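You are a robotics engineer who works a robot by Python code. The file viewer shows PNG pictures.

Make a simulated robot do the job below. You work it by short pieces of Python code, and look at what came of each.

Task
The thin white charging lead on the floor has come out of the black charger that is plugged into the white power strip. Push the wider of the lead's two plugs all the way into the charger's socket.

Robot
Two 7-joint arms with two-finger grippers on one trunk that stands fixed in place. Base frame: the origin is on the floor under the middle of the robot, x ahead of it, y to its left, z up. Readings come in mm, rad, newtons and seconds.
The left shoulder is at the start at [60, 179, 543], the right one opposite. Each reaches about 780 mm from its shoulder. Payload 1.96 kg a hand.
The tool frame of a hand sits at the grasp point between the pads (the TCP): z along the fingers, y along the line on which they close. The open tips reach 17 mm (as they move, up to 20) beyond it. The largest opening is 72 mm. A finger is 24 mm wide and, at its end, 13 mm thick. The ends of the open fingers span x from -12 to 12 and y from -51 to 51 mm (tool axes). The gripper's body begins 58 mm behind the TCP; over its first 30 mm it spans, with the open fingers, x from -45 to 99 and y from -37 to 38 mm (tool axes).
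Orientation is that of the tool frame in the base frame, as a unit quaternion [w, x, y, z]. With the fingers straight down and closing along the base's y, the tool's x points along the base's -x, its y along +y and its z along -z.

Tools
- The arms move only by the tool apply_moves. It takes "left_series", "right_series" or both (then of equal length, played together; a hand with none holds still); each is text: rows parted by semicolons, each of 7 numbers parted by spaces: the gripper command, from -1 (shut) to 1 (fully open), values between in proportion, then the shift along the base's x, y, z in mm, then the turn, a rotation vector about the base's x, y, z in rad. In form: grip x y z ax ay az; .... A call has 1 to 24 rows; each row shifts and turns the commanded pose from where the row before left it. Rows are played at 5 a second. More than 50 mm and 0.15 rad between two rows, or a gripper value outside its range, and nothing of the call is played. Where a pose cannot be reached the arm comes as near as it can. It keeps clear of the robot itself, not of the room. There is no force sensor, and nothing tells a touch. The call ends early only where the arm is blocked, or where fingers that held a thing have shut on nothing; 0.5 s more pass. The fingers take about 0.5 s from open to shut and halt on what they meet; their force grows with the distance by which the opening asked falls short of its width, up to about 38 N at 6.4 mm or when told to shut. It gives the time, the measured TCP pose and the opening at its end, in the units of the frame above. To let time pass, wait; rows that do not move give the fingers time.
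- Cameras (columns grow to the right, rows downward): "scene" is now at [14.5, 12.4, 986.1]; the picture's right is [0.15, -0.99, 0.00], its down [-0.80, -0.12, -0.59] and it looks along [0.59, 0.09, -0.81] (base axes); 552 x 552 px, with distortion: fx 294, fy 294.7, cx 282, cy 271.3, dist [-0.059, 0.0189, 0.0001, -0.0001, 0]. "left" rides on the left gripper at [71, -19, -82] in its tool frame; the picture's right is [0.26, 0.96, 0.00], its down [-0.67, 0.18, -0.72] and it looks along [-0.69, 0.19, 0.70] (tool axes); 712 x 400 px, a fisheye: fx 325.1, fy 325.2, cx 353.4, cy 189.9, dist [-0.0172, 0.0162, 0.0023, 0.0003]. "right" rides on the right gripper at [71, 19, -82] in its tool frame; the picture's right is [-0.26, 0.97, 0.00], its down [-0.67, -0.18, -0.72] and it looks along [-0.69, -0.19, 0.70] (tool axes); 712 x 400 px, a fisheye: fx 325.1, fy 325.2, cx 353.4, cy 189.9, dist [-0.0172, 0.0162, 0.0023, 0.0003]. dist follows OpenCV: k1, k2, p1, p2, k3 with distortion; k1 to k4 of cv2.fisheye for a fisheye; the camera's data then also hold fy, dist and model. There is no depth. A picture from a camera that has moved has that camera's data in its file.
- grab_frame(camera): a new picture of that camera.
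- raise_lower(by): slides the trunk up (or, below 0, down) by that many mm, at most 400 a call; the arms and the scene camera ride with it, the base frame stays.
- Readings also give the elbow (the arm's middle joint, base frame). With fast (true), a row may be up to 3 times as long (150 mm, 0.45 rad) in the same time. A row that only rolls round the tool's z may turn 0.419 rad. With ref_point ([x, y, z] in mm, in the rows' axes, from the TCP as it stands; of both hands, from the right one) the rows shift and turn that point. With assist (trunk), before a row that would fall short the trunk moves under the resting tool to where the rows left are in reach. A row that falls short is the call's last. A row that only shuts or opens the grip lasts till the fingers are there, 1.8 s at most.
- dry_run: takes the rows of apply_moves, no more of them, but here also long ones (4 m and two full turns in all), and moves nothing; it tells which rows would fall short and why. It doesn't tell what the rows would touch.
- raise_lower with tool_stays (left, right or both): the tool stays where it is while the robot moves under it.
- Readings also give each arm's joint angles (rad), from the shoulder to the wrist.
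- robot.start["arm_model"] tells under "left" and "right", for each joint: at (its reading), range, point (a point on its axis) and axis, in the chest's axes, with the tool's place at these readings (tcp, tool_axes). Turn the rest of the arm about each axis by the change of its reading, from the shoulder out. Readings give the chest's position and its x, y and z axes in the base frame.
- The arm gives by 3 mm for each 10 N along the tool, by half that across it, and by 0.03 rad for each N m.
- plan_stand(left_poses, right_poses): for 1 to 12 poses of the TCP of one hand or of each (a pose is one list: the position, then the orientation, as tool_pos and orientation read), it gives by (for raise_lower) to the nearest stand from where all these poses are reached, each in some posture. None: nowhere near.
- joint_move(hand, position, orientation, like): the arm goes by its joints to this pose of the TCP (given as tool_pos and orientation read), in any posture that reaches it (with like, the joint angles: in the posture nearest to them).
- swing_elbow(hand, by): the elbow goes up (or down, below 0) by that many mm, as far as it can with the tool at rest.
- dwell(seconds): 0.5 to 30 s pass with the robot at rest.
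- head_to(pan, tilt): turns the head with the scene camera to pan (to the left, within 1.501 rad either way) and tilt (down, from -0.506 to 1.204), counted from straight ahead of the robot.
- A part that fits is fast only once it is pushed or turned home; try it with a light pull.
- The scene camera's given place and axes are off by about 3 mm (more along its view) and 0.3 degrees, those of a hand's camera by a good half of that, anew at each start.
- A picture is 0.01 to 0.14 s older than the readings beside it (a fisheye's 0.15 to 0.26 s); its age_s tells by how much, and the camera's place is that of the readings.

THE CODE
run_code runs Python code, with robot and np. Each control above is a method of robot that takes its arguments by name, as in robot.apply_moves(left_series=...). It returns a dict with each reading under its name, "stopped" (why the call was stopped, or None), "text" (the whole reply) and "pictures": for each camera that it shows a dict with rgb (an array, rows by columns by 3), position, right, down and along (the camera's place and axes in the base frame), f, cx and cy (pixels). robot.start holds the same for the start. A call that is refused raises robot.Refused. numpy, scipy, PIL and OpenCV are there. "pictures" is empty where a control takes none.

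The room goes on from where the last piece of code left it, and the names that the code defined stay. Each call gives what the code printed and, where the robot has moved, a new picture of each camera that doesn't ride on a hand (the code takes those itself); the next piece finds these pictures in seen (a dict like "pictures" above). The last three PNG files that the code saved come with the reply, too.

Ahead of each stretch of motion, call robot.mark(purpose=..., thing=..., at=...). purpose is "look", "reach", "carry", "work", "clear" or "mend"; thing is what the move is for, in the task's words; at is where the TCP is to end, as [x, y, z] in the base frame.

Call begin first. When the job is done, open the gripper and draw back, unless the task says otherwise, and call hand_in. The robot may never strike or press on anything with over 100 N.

Request:
begin()

```text
The code runs in /workdir/runs/start0.
time: 0.0
left_tool_pos: [361.7, 449.2, 320.9]
left_orientation: [0.0, 0.0, 1.0, 0.0]
left_width: 71.9
left_joint angles: [0.742, 0.639, 0.012, 1.855, -0.012, 0.648, -0.723]
left_elbow: [197.7, 306.8, 740.6]
right_tool_pos: [427.9, 35.1, 317.9]
right_orientation: [-0.001, 0.0, 1.0, -0.001]
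right_width: 71.8
right_joint angles: [-0.497, 0.696, 0.031, 1.761, -0.031, 0.684, 0.545]
right_elbow: [234.6, -81.8, 726.4]
trunk travel left (down, up): [-88.0, 902.0]
chest position: [-0.5, 0.3, 541.7]
chest axes: [[1.0, 0.0004, -0.0018], [-0.0004, 1.0, -0.0014], [0.0018, 0.0014, 1.0]]
head pan, tilt: [0.15, 0.934]
at 0 s; pictures: scene
```

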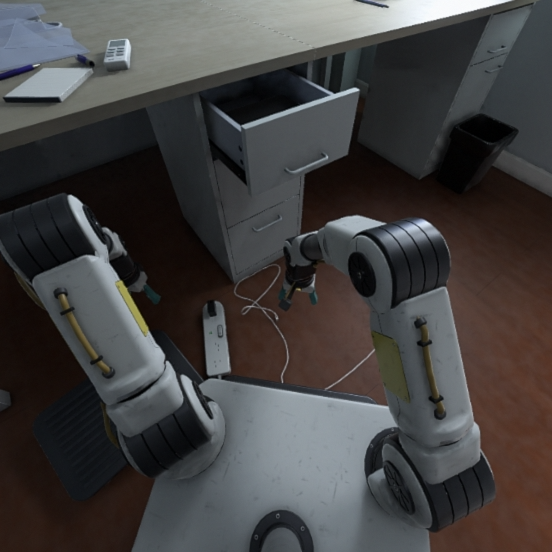

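```python
from PIL import Image
import cv2
print(robot.start.keys())
print({k:v for k,v in robot.start['pictures']['scene'].items() if k!='rgb'})
print(robot.start['arm_model'])
def save(p,name,box=None,s=1):
    a=p['rgb'] if isinstance(p,dict) else p
    im=Image.fromarray(a)
    if box: im=im.crop(box)
    if s!=1: im=im.resize((int(im.width*s),int(im.height*s)),Image.BICUBIC)
    im.save(name)
S0=robot.start['pictures']['scene']
save(S0,'s.png',(170,240,390,410),5)
L0=robot.grab_frame(camera='left')['pictures']['left']
R0=robot.grab_frame(camera='right')['pictures']['right']
save(L0,'l.png',s=2);save(R0,'r.png',s=2)
print({k:v for k,v in L0.items() if k!='rgb'})
print({k:v for k,v in R0.items() if k!='rgb'})
```

```text
dict_keys(['stopped', 'text', 'time', 'left_tool_pos', 'left_orientation', 'left_width', 'left_joint angles', 'left_elbow', 'right_tool_pos', 'right_orientation', 'right_width', 'right_joint angles', 'right_elbow', 'trunk travel left (down, up)', 'chest position', 'chest axes', 'head pan, tilt', 'pictures', 'arm_model'])
{'position': array([ 14.5,  12.4, 986.1]), 'right': array([ 0.1503, -0.9886,  0.0011]), 'down': array([-0.7958, -0.1217, -0.5932]), 'along': array([ 0.5866,  0.0883, -0.805 ]), 'f': 294.0, 'cx': 282.0, 'cy': 271.3, 'fy': 294.7, 'dist': array([-0.059 ,  0.0189,  0.0001, -0.0001,  0.    ]), 'model': 'radial', 'age_s': 0.022}
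{'left': {'at': [0.74211, 0.63844, 0.01187, 1.85494, -0.01152, 0.64752, -0.72309], 'range': [[-2.25147, 2.25147], [-0.31416, 2.70526], [-2.56563, 2.56563], [0.03491, 2.56563], [-2.86234, 2.86234], [-2.00713, 0.95993], [-3.00197, 3.00197]], 'point': [[59.2, 177.9, -99.3], [59.0, 177.8, 0.7], [94.5, 210.3, 65.9], [198.0, 304.7, 197.3], [263.8, 363.3, 138.6], [360.5, 448.7, -30.8], [360.7, 448.8, -100.8]], 'axis': [[-0.0018, -0.0014, 1.0], [-0.6759, 0.737, -0.0001], [-0.4378, -0.4016, -0.8044], [-0.6688, 0.7434, -0.0072], [-0.4541, -0.4008, 0.7957], [-0.662, 0.7495, -0.0003], [-0.0025, -0.0019, 1.0]], 'slides': [False, False, False, False, False, False, False], 'tcp': [361.0, 449.0, -218.8], 'tool_axes': [[-1.0, -0.0004, -0.0025], [-0.0004, 1.0, 0.0019], [0.0025, 0.0019, -1.0]]}, 'right': {'at': [-0.49759, 0.69604, 0.03072, 1.76156, -0.03089, 0.68347, 0.54489], 'range': [[-2.25147, 2.25147], [-0.31416, 2.70526], [-2.56563, 2.56563], [0.03491, 2.56563], [-2.86234, 2.86234], [-2.00713, 0.95993], [-3.00197, 3.00197]], 'point': [[59.2, -179.2, -99.8], [59.0, -179.3, 0.2], [104.6, -154.6, 62.5], [233.6, -83.4, 185.7], [311.3, -37.5, 130.1], [426.6, 32.6, -34.6], [426.8, 32.7, -104.6]], 'axis': [[0.0018, 0.0014, -1.0], [-0.4773, 0.8787, 0.0004], [0.5621, 0.305, 0.7688], [-0.4979, 0.867, 0.0201], [0.5419, 0.329, -0.7734], [-0.5185, 0.8551, 0.0005], [0.0025, 0.0021, -1.0]], 'slides': [False, False, False, False, False, False, False], 'tcp': [427.1, 33.0, -222.6], 'tool_axes': [[-1.0, -0.0003, -0.0025], [-0.0003, 1.0, 0.0021], [0.0025, 0.0021, -1.0]]}}
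{'position': array([290.4, 431.6, 401.8]), 'right': array([-2.629e-01,  9.648e-01, -7.000e-04]), 'down': array([0.6744, 0.1843, 0.715 ]), 'along': array([ 0.69  ,  0.1874, -0.6992]), 'f': 325.1, 'cx': 353.4, 'cy': 189.9, 'fy': 325.2, 'dist': array([-0.0172,  0.0162,  0.0023,  0.0003]), 'model': 'fisheye', 'age_s': 0.217}
{'position': array([357.7,  53.8, 399.5]), 'right': array([ 0.2612,  0.9652, -0.0014]), 'down': array([ 0.6761, -0.182 ,  0.714 ]), 'along': array([ 0.689 , -0.1875, -0.7002]), 'f': 325.1, 'cx': 353.4, 'cy': 189.9, 'fy': 325.2, 'dist': array([-0.0172,  0.0162,  0.0023,  0.0003]), 'model': 'fisheye', 'age_s': 0.215}
at 0 s; pictures: s.png, l.png, r.png
```

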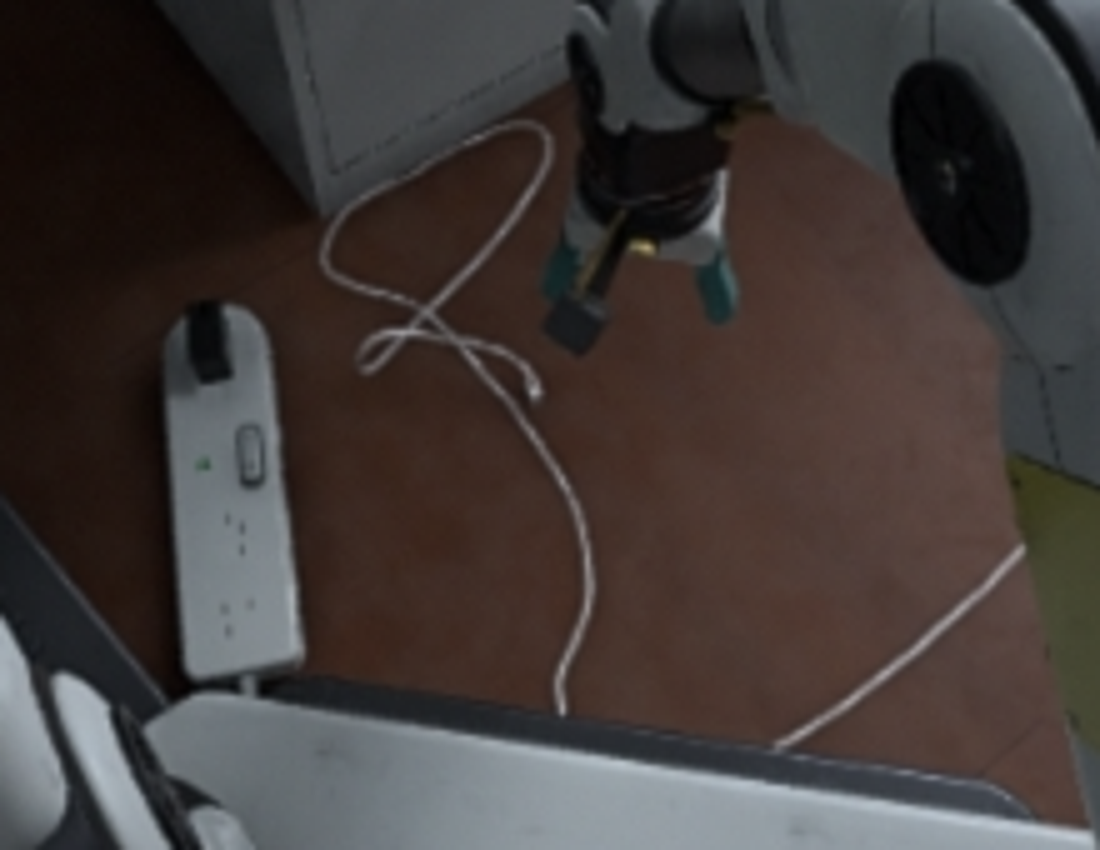

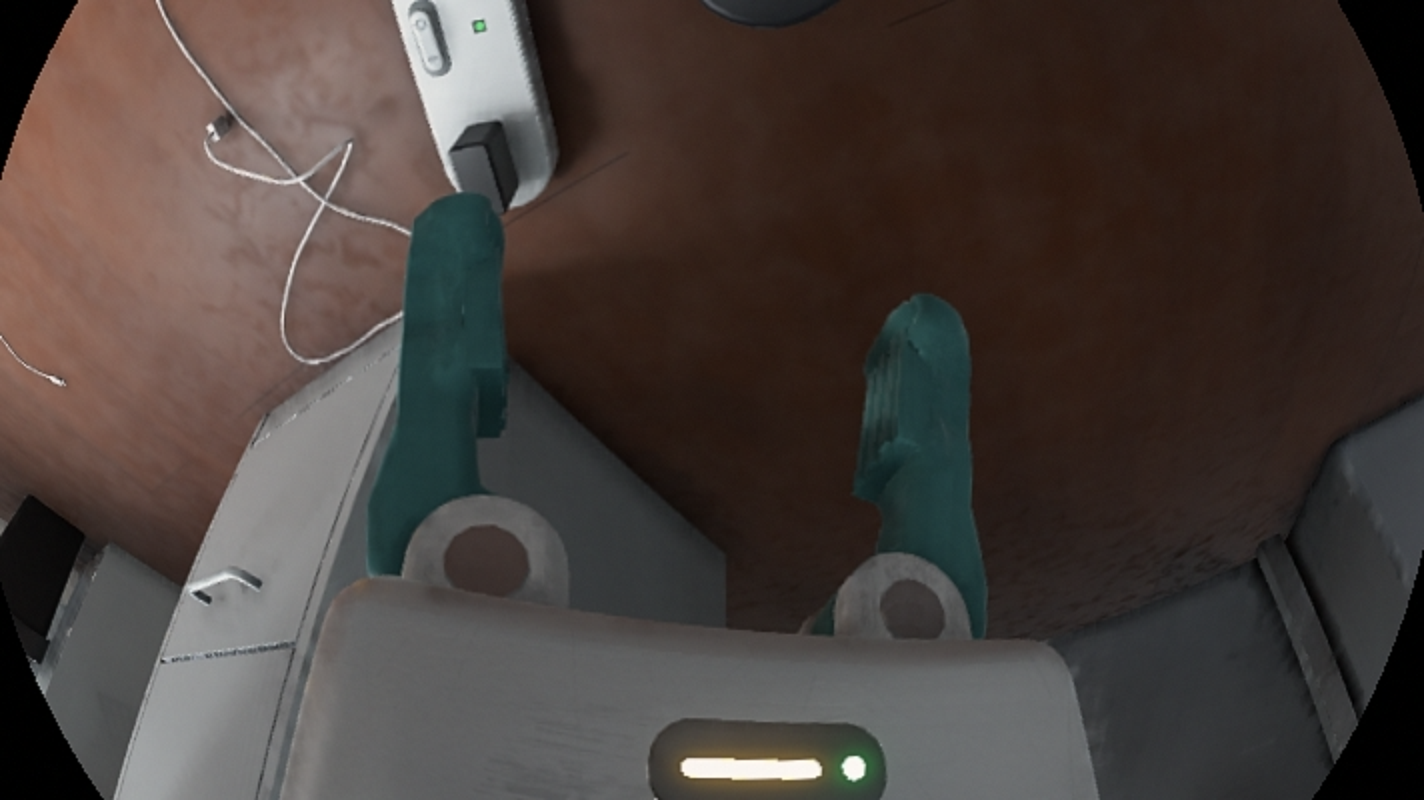

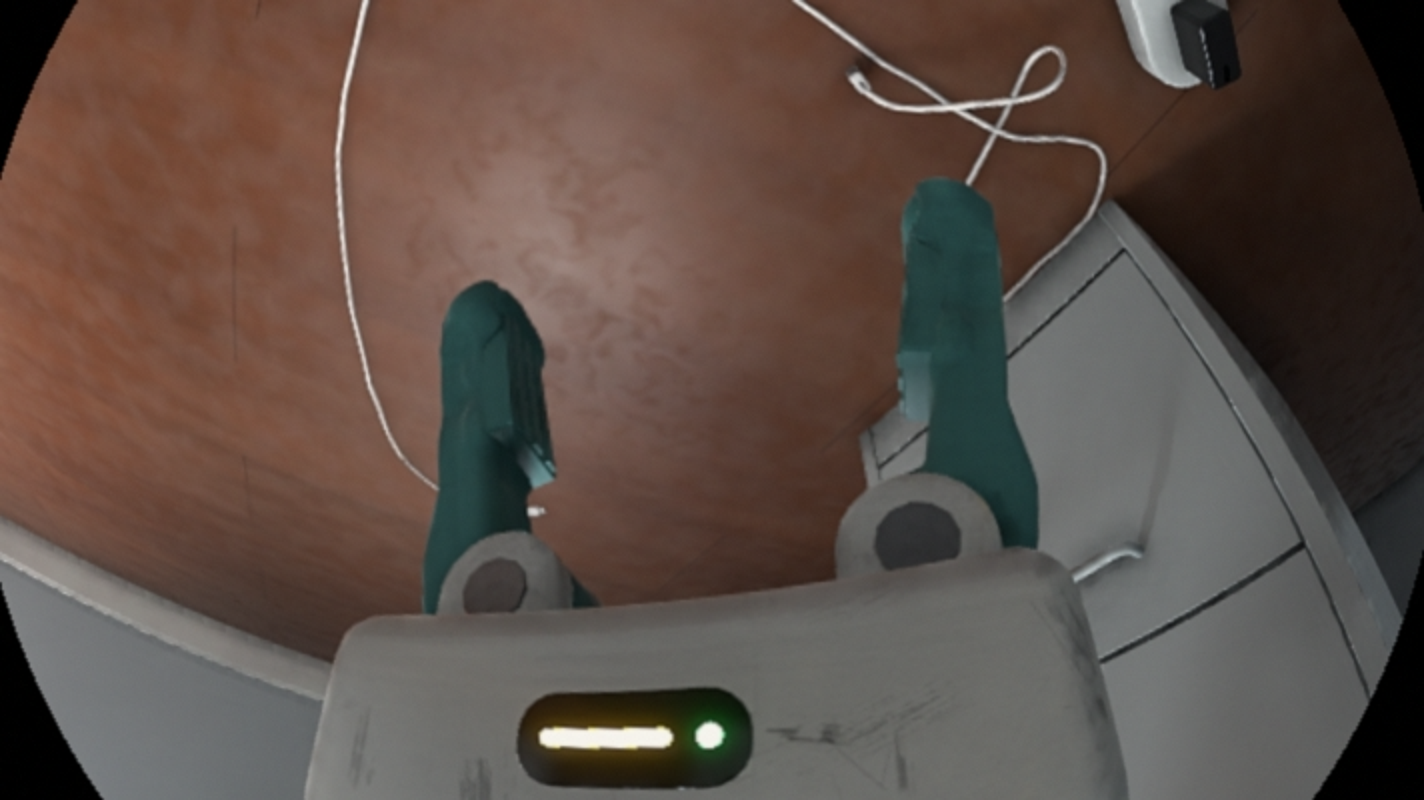

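```python
from scipy.spatial.transform import Rotation as Rot
np.set_printoptions(precision=3,suppress=True)
def ray(p,u,v):
    K=np.array([[p['f'],0,p['cx']],[0,p['fy'],p['cy']],[0,0,1]])
    pt=np.array([[[u,v]]],float)
    if p['model']=='fisheye':
        xd=(u-p['cx'])/p['f'];yd=(v-p['cy'])/p['fy'];td=np.hypot(xd,yd);k=p['dist'];t=td
        for _ in range(20): t=td/(1+k[0]*t**2+k[1]*t**4+k[2]*t**6+k[3]*t**8)
        d=np.array([np.sin(t)*xd/max(td,1e-9),np.sin(t)*yd/max(td,1e-9),np.cos(t)])
    else:
        x,y=cv2.undistortPoints(pt,K,np.array(p['dist'])).ravel(); d=np.array([x,y,1.])
    w=d[0]*np.array(p['right'])+d[1]*np.array(p['down'])+d[2]*np.array(p['along'])
    return np.array(p['position']),w/np.linalg.norm(w)
def proj(p,X):
    X=np.atleast_2d(np.array(X,float))-p['position']
    c=X@np.array([p['right'],p['down'],p['along']]).T
    if p['model']=='fisheye':
        r=np.hypot(c[:,0],c[:,1]);t=np.arctan2(r,c[:,2]);k=p['dist']
        td=t*(1+k[0]*t**2+k[1]*t**4+k[2]*t**6+k[3]*t**8)
        return np.c_[p['cx']+p['f']*td*c[:,0]/r,p['cy']+p['fy']*td*c[:,1]/r]
    K=np.array([[p['f'],0,p['cx']],[0,p['fy'],p['cy']],[0,0,1]])
    return cv2.projectPoints(c,np.zeros(3),np.zeros(3),K,np.array(p['dist']))[0].reshape(-1,2)
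def onz(p,u,v,z=0):
    o,d=ray(p,u,v); return o+d*(z-o[2])/d[2]
def tri(*obs):
    A=np.zeros((3,3));b=np.zeros(3);rs=[]
    for p,u,v in obs:
        o,d=ray(p,u,v);M=np.eye(3)-np.outer(d,d);A+=M;b+=M@o;rs.append((o,M))
    X=np.linalg.solve(A,b)
    return X,[round(float(np.linalg.norm(M@(X-o))),2) for o,M in rs]
from PIL import ImageDraw
def zoom(p,box,s,gamma=1,pts=None,grid=10):
    a=p['rgb'] if isinstance(p,dict) else p
    a=(255*(a/255.)**gamma).astype(np.uint8)
    im=Image.fromarray(a).crop(box);im=im.resize((im.width*s,im.height*s),Image.BICUBIC)
    d=ImageDraw.Draw(im)
    if grid:
        for x in range(-(-box[0]//grid)*grid,box[2],grid):
            X=(x-box[0]+.5)*s;d.line([X,0,X,6],fill='yellow');d.text((X+2,6),str(x),fill='yellow')
        for y in range(-(-box[1]//grid)*grid,box[3],grid):
            Y=(y-box[1]+.5)*s;d.line([0,Y,6,Y],fill='yellow');d.text((8,Y-4),str(y),fill='yellow')
    if pts is not None:
        for u,v in pts:
            X=(u-box[0]+.5)*s;Y=(v-box[1]+.5)*s;d.ellipse([X-2,Y-2,X+2,Y+2],outline='red')
    return im
def row(ims,name):
    W=sum(i.width for i in ims);H=max(i.height for i in ims);o=Image.new('RGB',(W,H));x=0
    for i in ims:o.paste(i,(x,0));x+=i.width
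    o.save(name)
row([zoom(L0,(85,40,145,100),10),zoom(R0,(405,15,465,75),10)],'a.png')
row([zoom(L0,(210,45,280,115),8,.6),zoom(R0,(565,0,635,70),8,.6),zoom(S0,(195,290,235,330),12,.6)],'b.png')
row([zoom(L0,(0,160,60,220),8),zoom(R0,(240,225,300,285),8)],'c.png')
print(tri((L0,108,65),(R0,429,40),(S0,276.5,318)))
print(onz(L0,108,65,4),onz(R0,429,40,4),onz(S0,276.5,318,4))
print(onz(L0,29,190),onz(R0,268,255))
```

```text
(array([510.022, 108.598,  12.276]), [2.28, 2.41, 1.42])
[517.279 101.527   4.   ] [510.86  110.643   4.   ] [514.196 107.977   4.   ]
[ 921.827 -318.891    0.   ] [ 907.388 -300.668    0.   ]
at 0 s; pictures: a.png, b.png, c.png
```

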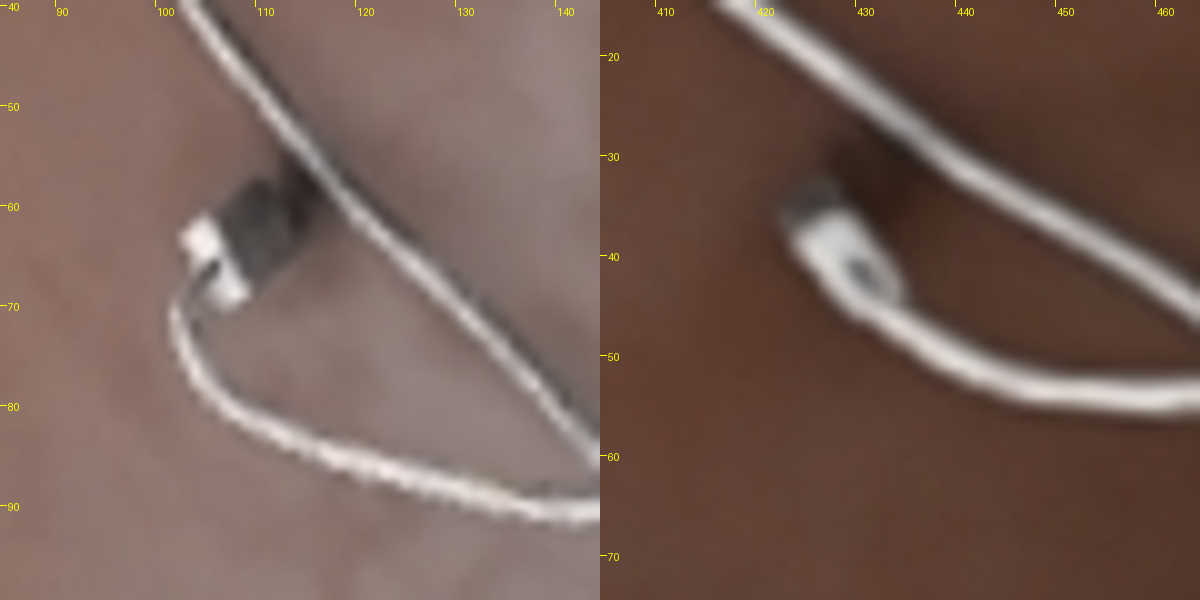

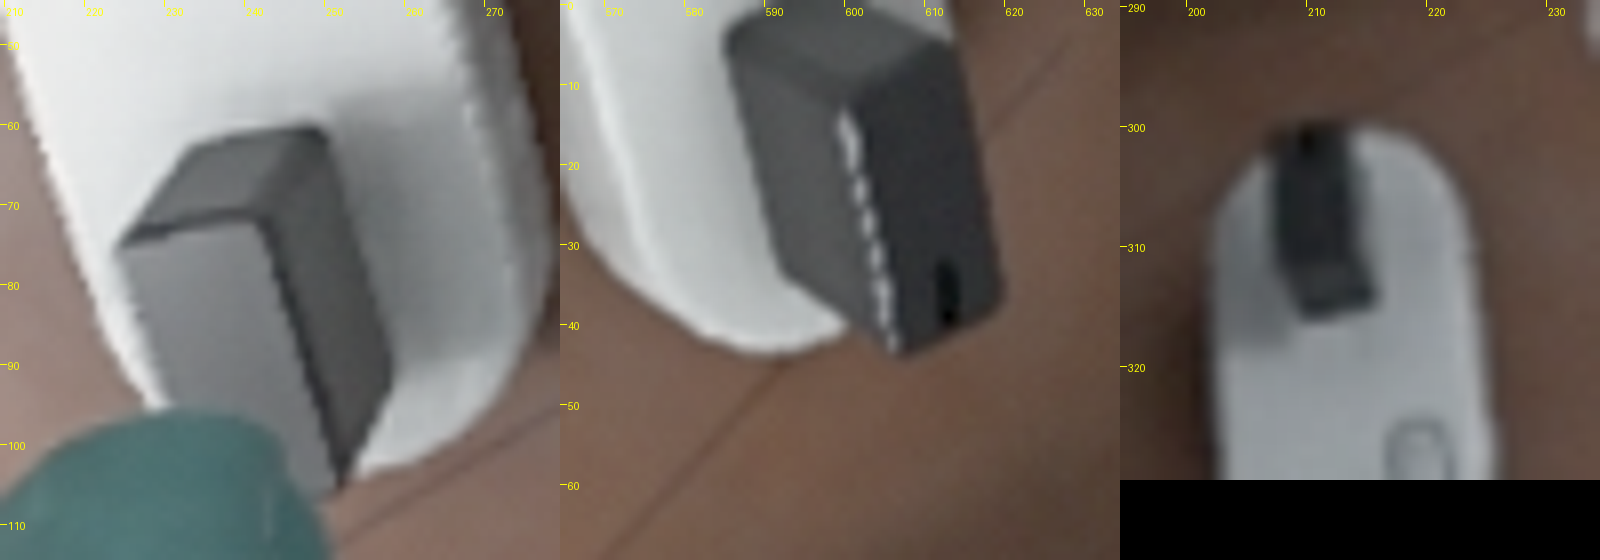

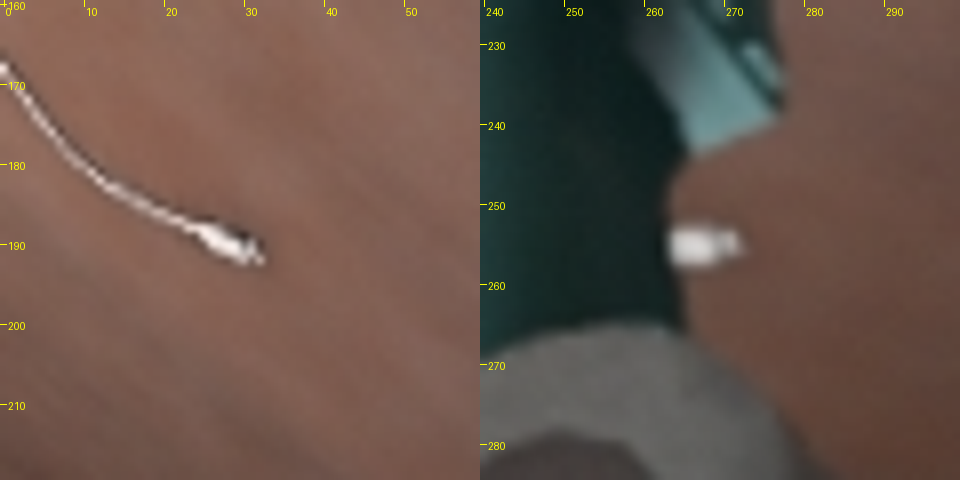

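```python
print('top',tri((L0,106,66),(R0,429.5,41)))
print('top3',tri((L0,106,66),(R0,429.5,41),(S0,276.5,317)))
print('ends',tri((L0,103.8,62),(R0,426,36.5)),tri((L0,108.3,69.8),(R0,433,45)))
print('chg corners',tri((L0,224,75),(R0,600,12),(S0,214,311.5)),tri((L0,242,71.5),(R0,613.5,5),(S0,207.5,312)),tri((L0,252.5,105),(R0,620,37.5),(S0,206.5,300)))
print('socket',tri((R0,613,36),(S0,210,301.3)))
print('cross',tri((L0,150,89.5),(R0,476,53.5),(S0,170+458/5,240+342/5)))
print('loop',tri((L0,175,71),(R0,526,24),(S0,170+365/5,240+372/5)))
print('cab corner',tri((R0,554,100),(S0,170+325/5,240+218/5)),onz(R0,554,100), onz(R0,432,216),onz(L0,133,207))
for uv in [(207,377),(231,373),(222,304),(203,310)]: print(onz(S0,*uv,30))
Sa=robot.grab_frame(camera='scene')['pictures']['scene']
row([zoom(S0,(235,290,295,330),14,.7)],'a.png')
row([zoom(L0,(80,20,220,130),8,.7)],'b.png')
row([zoom(R0,(400,0,560,110),8,.7)],'c.png')
```

```text
top (array([508.815, 109.419,  18.472]), [2.0, 2.0])
top3 (array([509.831, 108.449,  17.804]), [1.52, 2.78, 1.72])
ends (array([502.143, 106.098,  18.492]), [2.1, 2.1]) (array([515.05 , 112.963,  18.4  ]), [2.03, 2.03])
chg corners (array([475.095, 324.663,  64.404]), [1.59, 1.52, 0.97]) (array([467.373, 346.553,  64.531]), [0.89, 2.67, 1.91]) (array([511.974, 363.882,  65.308]), [0.52, 3.18, 3.6])
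socket (array([509.584, 350.781,  64.664]), [2.91, 2.91])
cross (array([551.438, 174.216,  -5.345]), [6.59, 5.84, 2.23])
loop (array([501.821, 235.09 ,  21.958]), [3.15, 3.52, 4.41])
cab corner (array([633.743, 296.269,  10.699]), [2.37, 2.37]) [638.418 302.597  -0.   ] [861.289  76.426   0.   ] [871.679  72.946   0.   ]
[257.477 292.669  30.   ]
[282.309 219.264  30.   ]
[527.269 316.519  30.   ]
[491.663 379.472  30.   ]
at 0 s; pictures: a.png, b.png, c.png
```

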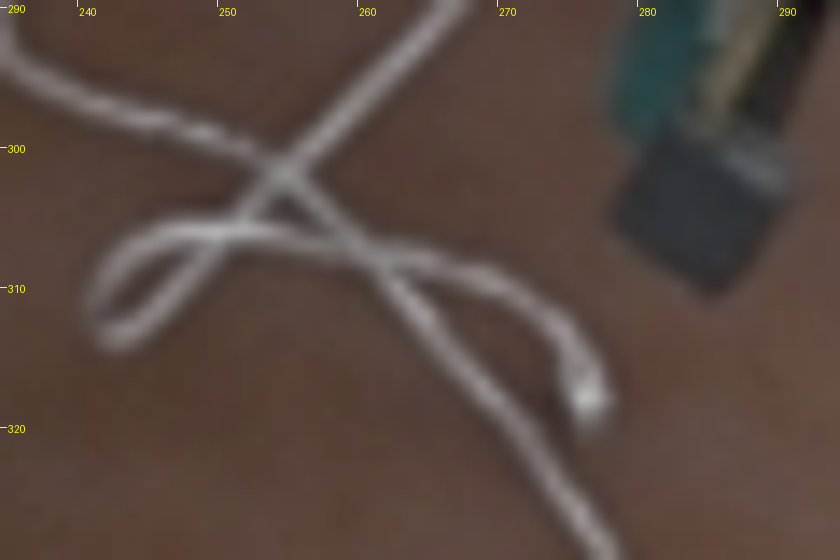

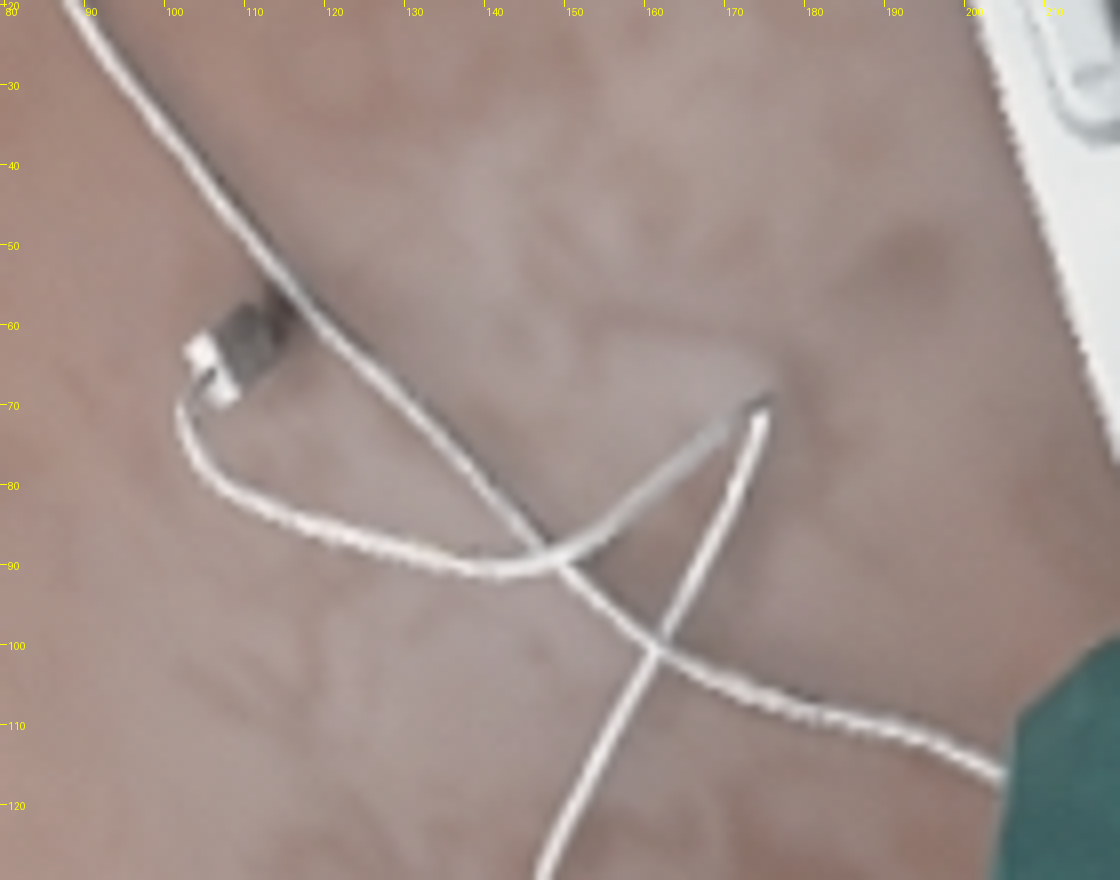

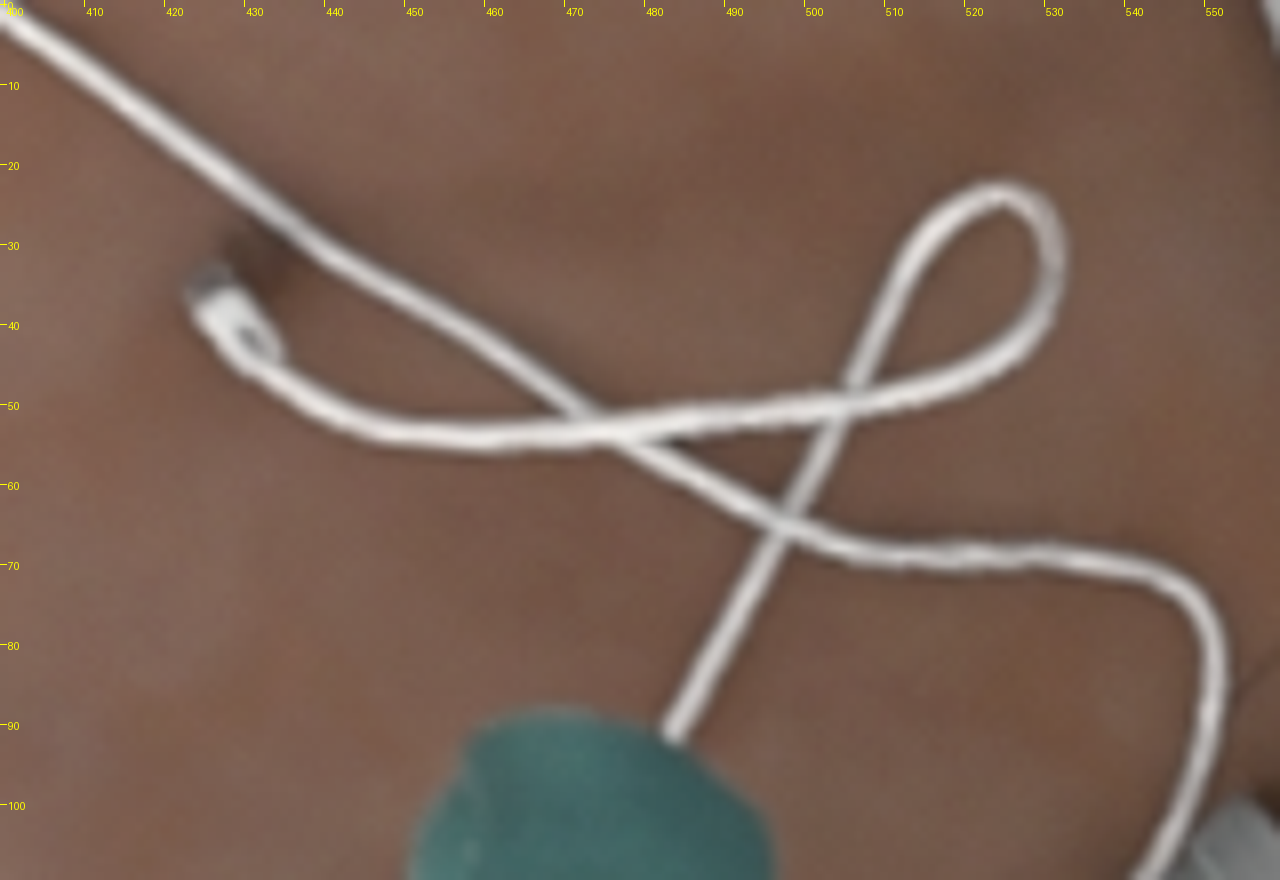

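```python
from scipy.interpolate import splprep,splev
cl=np.array([(106,66),(103.5,68),(102,71),(103,76),(107,80.5),(115,84),(125,87),(135,89.8),(143,90.7),(150,89),(157,84),(165,77),(171,72),(175,69.5)])
cr=np.array([(430,41.5),(429.5,44),(432,46),(438,50),(446,53),(458,54.3),(470,53.8),(485,52),(500,50.3),(514,48.3),(524,45),(530,39),(531.5,32),(529,26),(525,23.5)])
def dens(c,n=300):
    t,u=splprep(c.T,s=0);return np.array(splev(np.linspace(0,1,n),t)).T
dl=dens(cl);dr=dens(cr)
for q in cr:
    res=[]
    o2,d2=ray(R0,*q)
    sg=[]
    for p_ in dl:
        o1,d1=ray(L0,*p_);n=np.cross(d1,d2);sg.append((o2-o1)@n/np.linalg.norm(n))
    sg=np.array(sg)
    if q is cr[0] or (q==cr[0]).all(): off=sg[0];print(off)
    sg=sg-off
    idx=np.where(sg[:-1]*sg[1:]<=0)[0]
    print(q,[(dl[i].round(),tri((L0,*dl[i]),(R0,*q))[0].round(),proj(S0,tri((L0,*dl[i]),(R0,*q))[0]).round(1)) for i in idx])
print(onz(L0,116,58.5,0),onz(R0,428,35,0))
print(proj(L0,[[509,109,z] for z in (0,10,20,30)]),proj(R0,[[509,109,z] for z in (0,10,20,30)]),proj(S0,[[509,109,z] for z in (0,10,20,30)]))
```

```text
-3.2034076223009817
[430.   41.5] [(array([106.,  66.]), array([509., 110.,  19.]), array([[275.7, 317.3]]))]
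[429.5  44. ] [(array([104.,  68.]), array([510., 108.,  24.]), array([[276.3, 316.5]]))]
[432.  46.] [(array([102.,  70.]), array([511., 110.,  30.]), array([[275.8, 315.4]]))]
[438.  50.] [(array([103.,  75.]), array([515., 115.,  37.]), array([[274.5, 313.4]]))]
[446.  53.] [(array([105.,  79.]), array([518., 123.,  42.]), array([[272.3, 311.6]])), (array([169.,  74.]), array([ 587.,  153., -112.]), array([[269. , 314.1]]))]
[458.   54.3] [(array([111.,  83.]), array([521., 137.,  45.]), array([[268.7, 310. ]])), (array([163.,  79.]), array([573., 164., -70.]), array([[265.5, 311.6]]))]
[470.   53.8] [(array([118.,  85.]), array([522., 151.,  47.]), array([[264.8, 309. ]])), (array([160.,  82.]), array([561., 175., -37.]), array([[261.8, 310.1]]))]
[485.  52.] [(array([124.,  87.]), array([519., 168.,  55.]), array([[260. , 308.1]])), (array([156.,  85.]), array([546., 188.,  -4.]), array([[257.4, 308.8]]))]
[500.   50.3] [(array([131.,  89.]), array([516., 185.,  62.]), array([[255.2, 307.2]])), (array([153.,  87.]), array([533., 199.,  25.]), array([[253.2, 307.6]]))]
[514.   48.3] [(array([137.,  90.]), array([512., 200.,  69.]), array([[250.7, 306.5]])), (array([148.,  90.]), array([520., 207.,  51.]), array([[249.6, 306.7]]))]
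[524.  45.] [(array([137.,  90.]), array([504., 207.,  81.]), array([[247.9, 306.6]])), (array([149.,  89.]), array([512., 216.,  63.]), array([[246.6, 306.7]]))]
[530.  39.] [(array([126.,  87.]), array([489., 205., 100.]), array([[247. , 307.6]])), (array([155.,  86.]), array([506., 225.,  61.]), array([[243.8, 308.1]]))]
[531.5  32. ] [(array([113.,  83.]), array([475., 198., 117.]), array([[247.6, 309.2]])), (array([162.,  80.]), array([501., 231.,  52.]), array([[241.9, 310.3]]))]
[529.  26.] [(array([105.,  79.]), array([466., 192., 123.]), array([[248.6, 310.8]])), (array([169.,  73.]), array([499., 235.,  37.]), array([[241.1, 312.7]]))]
[525.   23.5] [(array([103.,  76.]), array([463., 189., 121.]), array([[249.5, 311.8]])), (array([175.,  70.]), array([500., 237.,  23.]), array([[241.3, 314.2]]))]
[506.758 116.776   0.   ] [505.262 111.047   0.   ]
[[112.379  59.47 ]
 [108.843  62.307]
 [105.231  65.242]
 [101.541  68.28 ]] [[426.895  37.919]
 [428.436  40.45 ]
 [430.04   43.099]
 [431.708  45.874]] [[276.018 319.696]
 [275.976 318.449]
 [275.933 317.183]
 [275.89  315.898]]
at 0 s; pictures: none, as the robot has not moved
```

```python
row([zoom(S0,(180,60,380,300),4,.7,grid=20)],'a.png')
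c0=np.array([638,302,0.]);f=np.array([227,-227,0.]);f/=np.linalg.norm(f)
def onplane(p,u,v,P,n):
    o,d=ray(p,u,v);return o+d*((P-o)@n)/(d@n)
for uv in [(243,125),(250,195),(203,98),(211,158)]: print(uv,onplane(S0,*uv,c0+f*10,f))
for uv in [(359,89),(347,153)]: print(uv,onplane(S0,*uv,c0+f*315,f))
for uv in [(0,135),(190,80),(320,45)]: print('desk',onz(S0,*uv,740))
for uv in [(165,331),(205,383),(35,430),(78,502)]: print('foot',onz(S0,*uv,80))
def q2R(q): return Rot.from_quat([q[1],q[2],q[3],q[0]])
def R2q(R): q=R.as_quat();return [q[3],q[0],q[1],q[2]]
RD=q2R([0,0,1,0])
def ori(yaw,tilt,roll=0): # tilt>0: fingers point forward
    return Rot.from_euler('z',yaw,degrees=True)*Rot.from_euler('x',roll,degrees=True)*Rot.from_euler('y',-tilt,degrees=True)*RD
def seg(p0,R0_,p1,R1_,n,g0,g1=None,ease=True):
    g1=g0 if g1 is None else g1
    s=np.linspace(0,1,n+1)
    if ease: s=0.5*s+0.5*(0.5-0.5*np.cos(np.pi*s))
    rv=(R1_*R0_.inv()).as_rotvec();dp=np.array(p1,float)-np.array(p0,float)
    return [np.r_[g0+(g1-g0)*s[i+1],dp*(s[i+1]-s[i]),rv*(s[i+1]-s[i])] for i in range(n)]
def txt(rows): return '; '.join(' '.join('%.4f'%x for x in r) for r in rows)
st=robot.start
pL=np.array(st['left_tool_pos']);RL=q2R(st['left_orientation']);pR=np.array(st['right_tool_pos']);RR=q2R(st['right_orientation'])
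rl=seg(pL,RL,[500,315,150],ori(24,12),8,1,0)+seg([500,315,150],ori(24,12),[490,100,95],ori(28,12),7,0)+seg([490,100,95],ori(28,12),[503,106,32],ori(28,12),3,0)
rr=seg(pR,RR,[400,-170,300],RR,8,1)+[np.r_[1,np.zeros(6)]]*10
print(robot.dry_run(left_series=txt(rl),right_series=txt(rr))['text'])
```

```text
(243, 125) [506.248 156.106 728.755]
(250, 195) [507.085 156.942 573.595]
(203, 98) [617.703 267.561 721.893]
(211, 158) [634.738 284.595 571.495]
(359, 89) [730.655 -50.823 714.688]
(347, 153) [730.525 -50.953 558.31 ]
desk [403.736 552.431 740.   ]
desk [656.729 305.116 740.   ]
desk [923.126  51.216 740.   ]
foot [369.44  463.224  80.   ]
foot [226.419 278.766  80.   ]
foot [ 20.778 717.378  80.   ]
foot [-107.188  507.58    80.   ]
every row is in reach
at 0 s; pictures: scene, a.png
```

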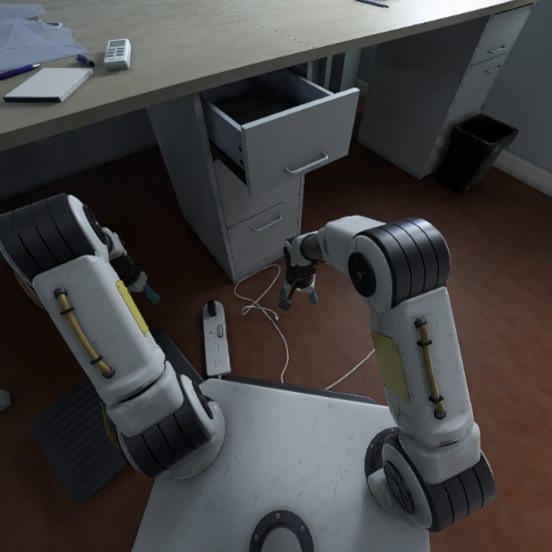

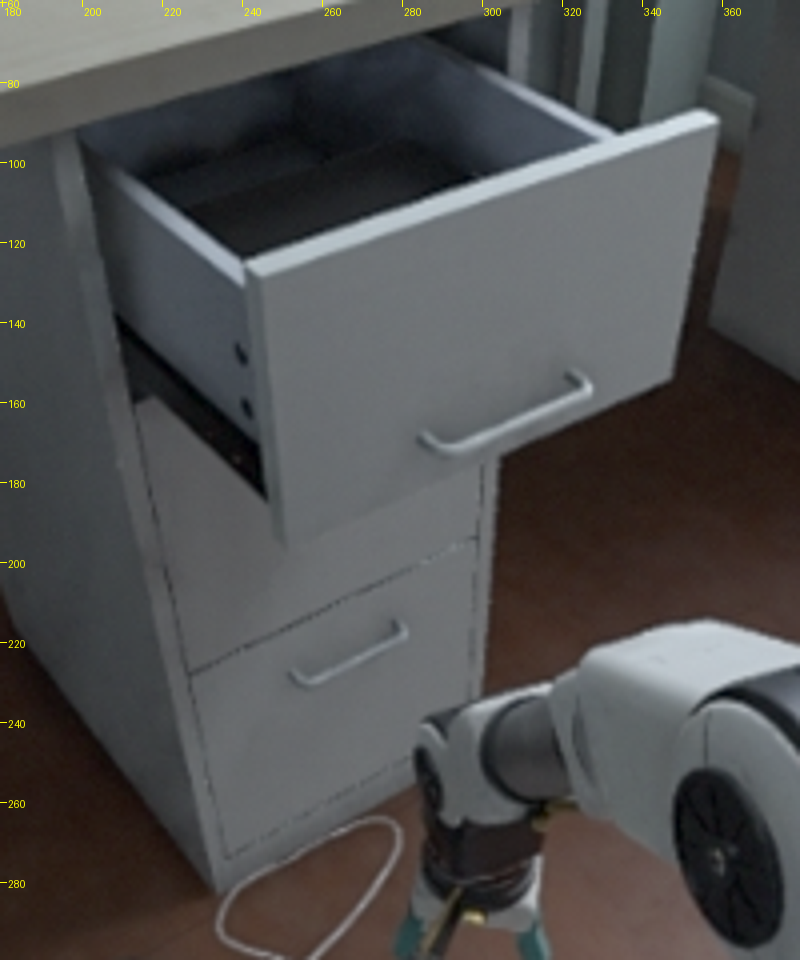

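```python
rl=seg(pL,RL,[498,103,85],ori(28,0),13,1,0)
rr=seg(pR,RR,[400,-150,318],RR,6,1)+[np.r_[1,np.zeros(6)]]*7
print(max(np.linalg.norm(r[1:4]) for r in rl))
d=robot.dry_run(left_series=txt(rl+seg([498,103,85],ori(28,0),[508,108,28],ori(28,0),3,0)),right_series=txt(rr+[np.r_[1,np.zeros(6)]]*3))['text'];print(d)
if 'every row' in d:
    robot.mark(purpose='reach',thing="the wider of the lead's two plugs",at=[508,108,30])
    st=robot.apply_moves(left_series=txt(rl),right_series=txt(rr));print(st['text'])
    g=robot.grab_frame(camera='left');print(g['text']);L1=g['pictures']['left'];st1=st
    save(L1,'l.png',s=2)
```

```text
43.495071232702855
every row is in reach
time: 3.8
left_tool_pos: [497.8, 101.9, 87.0]
left_orientation: [-0.001, -0.242, 0.97, -0.001]
left_width: 36.2
left_joint angles: [-0.267, 1.463, -0.134, 1.22, 0.298, 0.475, 0.475]
left_elbow: [323.1, 111.5, 539.8]
right_tool_pos: [400.4, -150.7, 319.2]
right_orientation: [-0.001, 0.0, 1.0, -0.001]
right_width: 71.8
right_joint angles: [-0.07, 0.489, 0.016, 2.143, -0.016, 0.51, 0.096]
right_elbow: [215.1, -169.0, 764.6]
left joints allow a turn about the tool's z of: [4.189, -2.967]
right joints allow a turn about the tool's z of: [3.665, -3.84]
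trunk travel left (down, up): [-88.0, 902.0]
chest position: [0.9, 1.1, 542.2]
chest axes: [[1.0, 0.0, -0.0022], [0.0, 1.0, 0.0002], [0.0022, -0.0002, 1.0]]
head pan, tilt: [0.15, 0.934]
taken
at 4 s; pictures: scene, l.png
```

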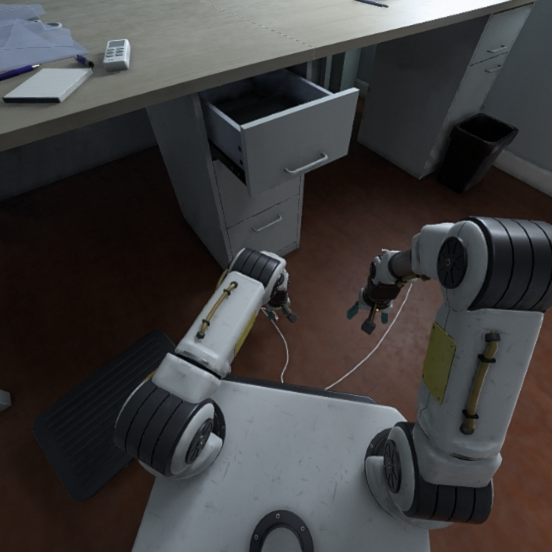

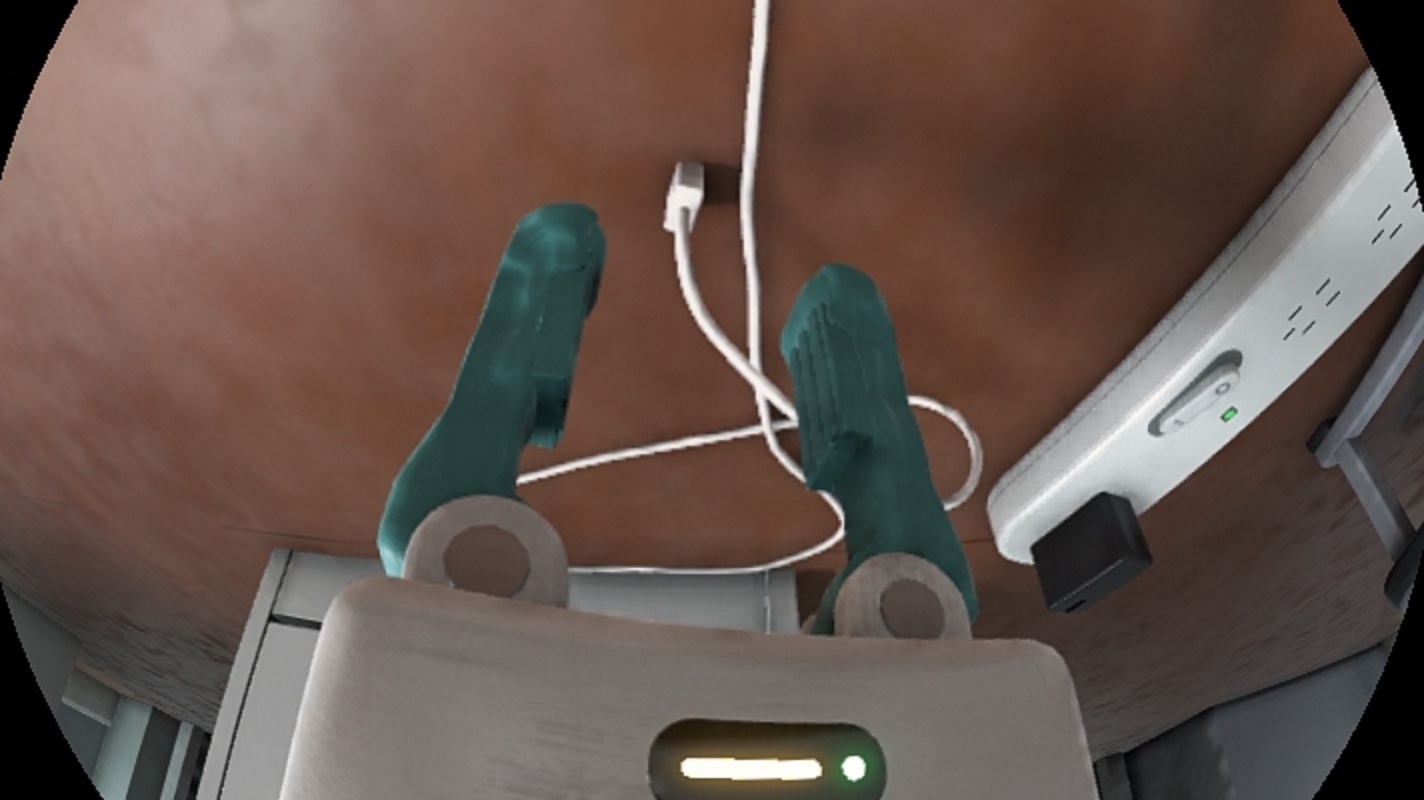

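```python
def grab(cam,n=1):
    ps=[robot.grab_frame(camera=cam)['pictures'][cam] for _ in range(n)]
    p=dict(ps[-1]);p['rgb']=np.mean([q['rgb'] for q in ps],0).round().astype(np.uint8);return p
R1=grab('right')
row([zoom(L1,(320,70,380,130),14,1.3,grid=5)],'a.png')
u,v=proj(R1,[509,109,15])[0].astype(int);print(u,v)
row([zoom(R1,(u-30,v-30,u+30,v+30),14,.8,grid=5)],'b.png')
save(R1,'r.png',s=2)
print(L1['position'],R1['position'])
```

```text
559 45
[444.6  51.6 169. ] [ 327.8 -132.1  401.1]
at 4 s; pictures: a.png, b.png, r.png
```

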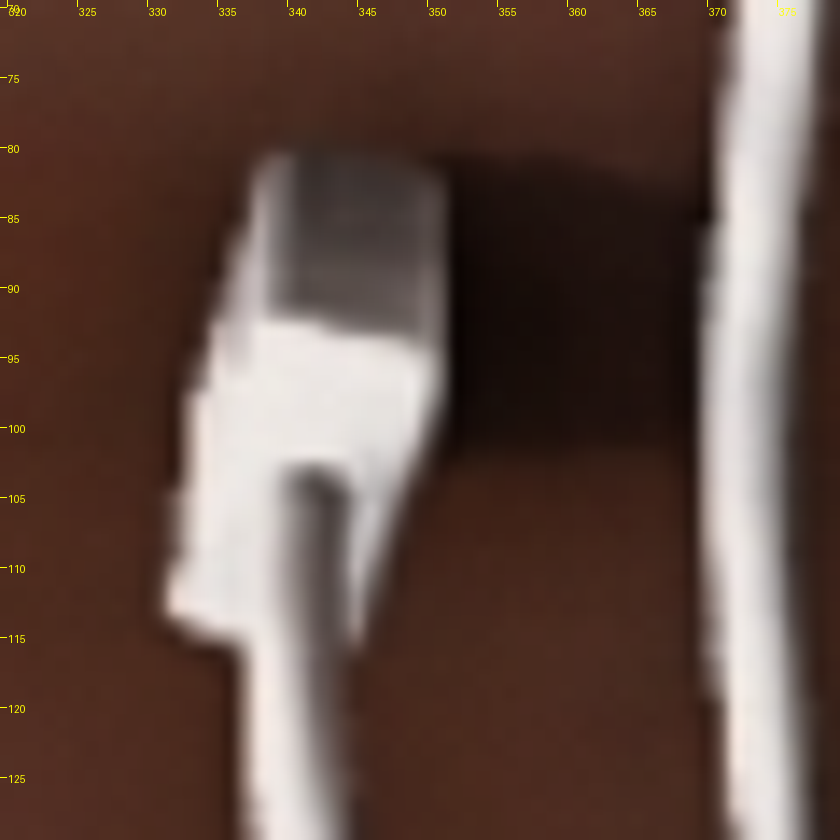

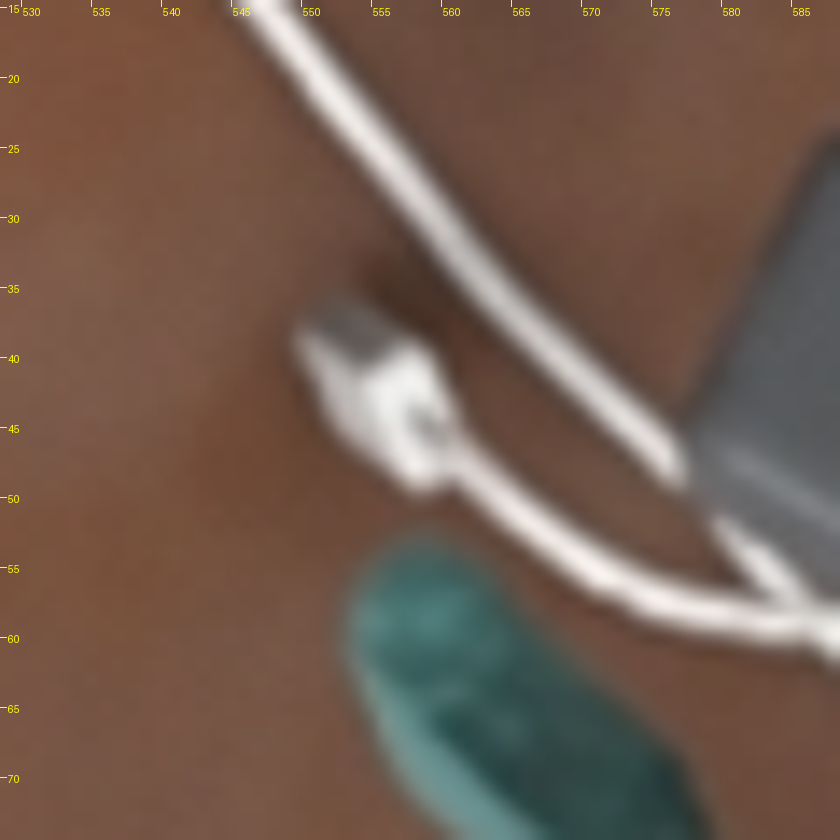

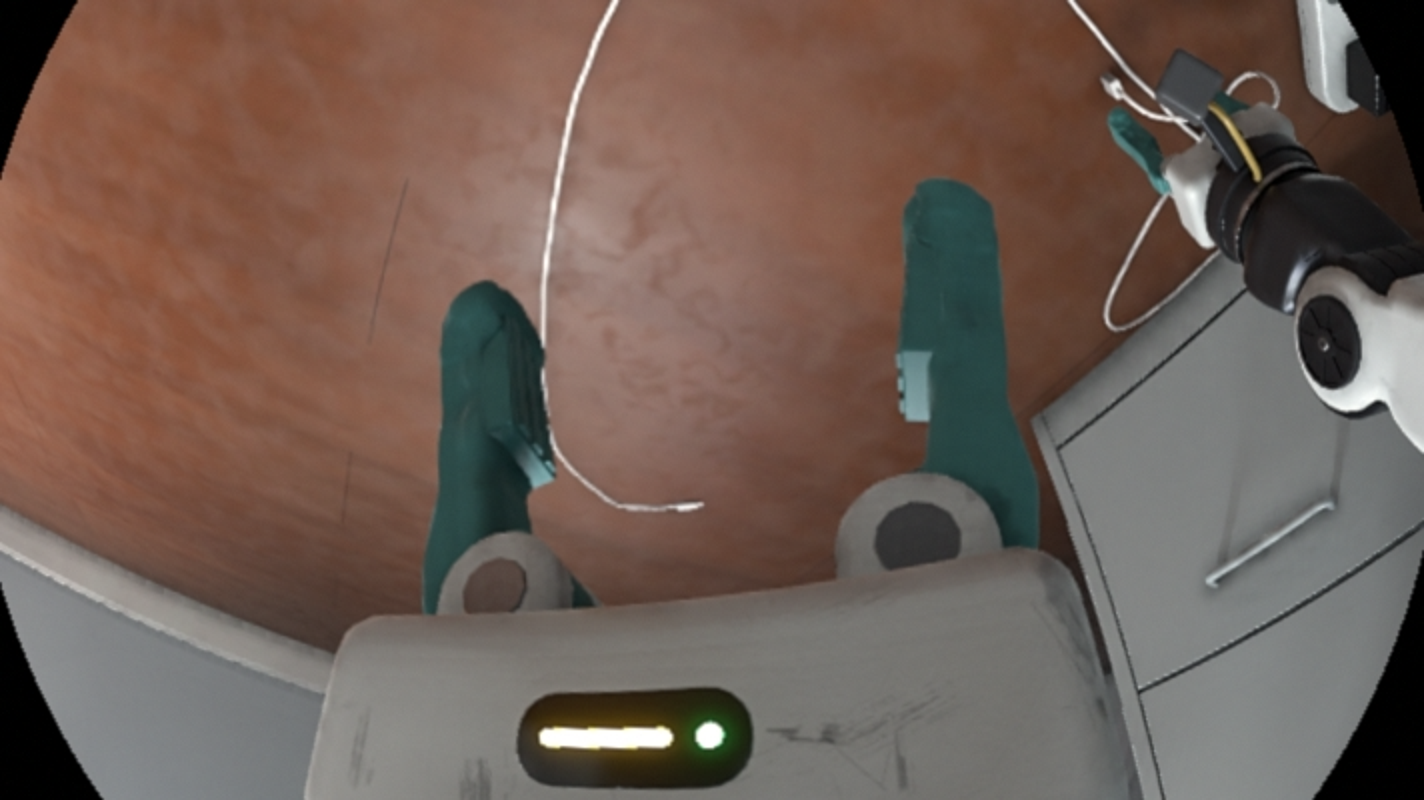

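```python
L1=grab('left',4)
def stretch(p,lo,hi):
    return np.clip((p['rgb'].astype(float)-lo)*255/(hi-lo),0,255).astype(np.uint8)
row([zoom(stretch(L1,10,130),(315,55,405,125),12,1,grid=5)],'a.png')
row([zoom(stretch(L0,30,160),(95,45,135,80),24,1,grid=5)],'b.png')
print('cable root',tri((L0,106,66),(L1,341,104.3)),tri((L0,106,66),(L1,341,104.3),(R0,429.5,41),(R1,558.3,44.3)))
print('near +t top',tri((L0,106,61),(L1,351,94.3)))
print('far +t top',tri((L0,109.7,68.5),(L1,345,116.5)))
print('near -t top',tri((L0,102.3,63),(L1,336.3,92)))
print('far -t top',tri((L0,106.7,71),(L1,331,113.5)))
print('near +t bot',tri((L0,110.8,57),(L1,351.5,82)))
print('crossing',tri((L0,161.5,100.5),(L1,382,213.5)),tri((R0,497.5,65.3),(L1,382,213.5)))
print('led',tri((L0,239.5,13),(L1,614.5,207)))
```

```text
cable root (array([513.396, 107.499,  16.984]), [1.28, 1.28]) (array([510.438, 108.143,  16.405]), [1.58, 4.26, 3.01, 3.11])
near +t top (array([505.739, 107.718,  15.406]), [1.39, 1.39])
far +t top (array([517.434, 114.299,  17.017]), [1.54, 1.54])
near -t top (array([509.155, 100.567,  16.868]), [1.58, 1.58])
far -t top (array([521.733, 107.473,  17.073]), [1.03, 1.03])
near +t bot (array([505.428, 107.501,   1.61 ]), [1.24, 1.24])
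crossing (array([570.099, 200.054,   5.172]), [0.5, 0.5]) (array([565.863, 199.912,   6.164]), [3.75, 3.75])
led (array([409.838, 326.03 ,  28.553]), [0.78, 0.78])
at 4 s; pictures: a.png, b.png
```

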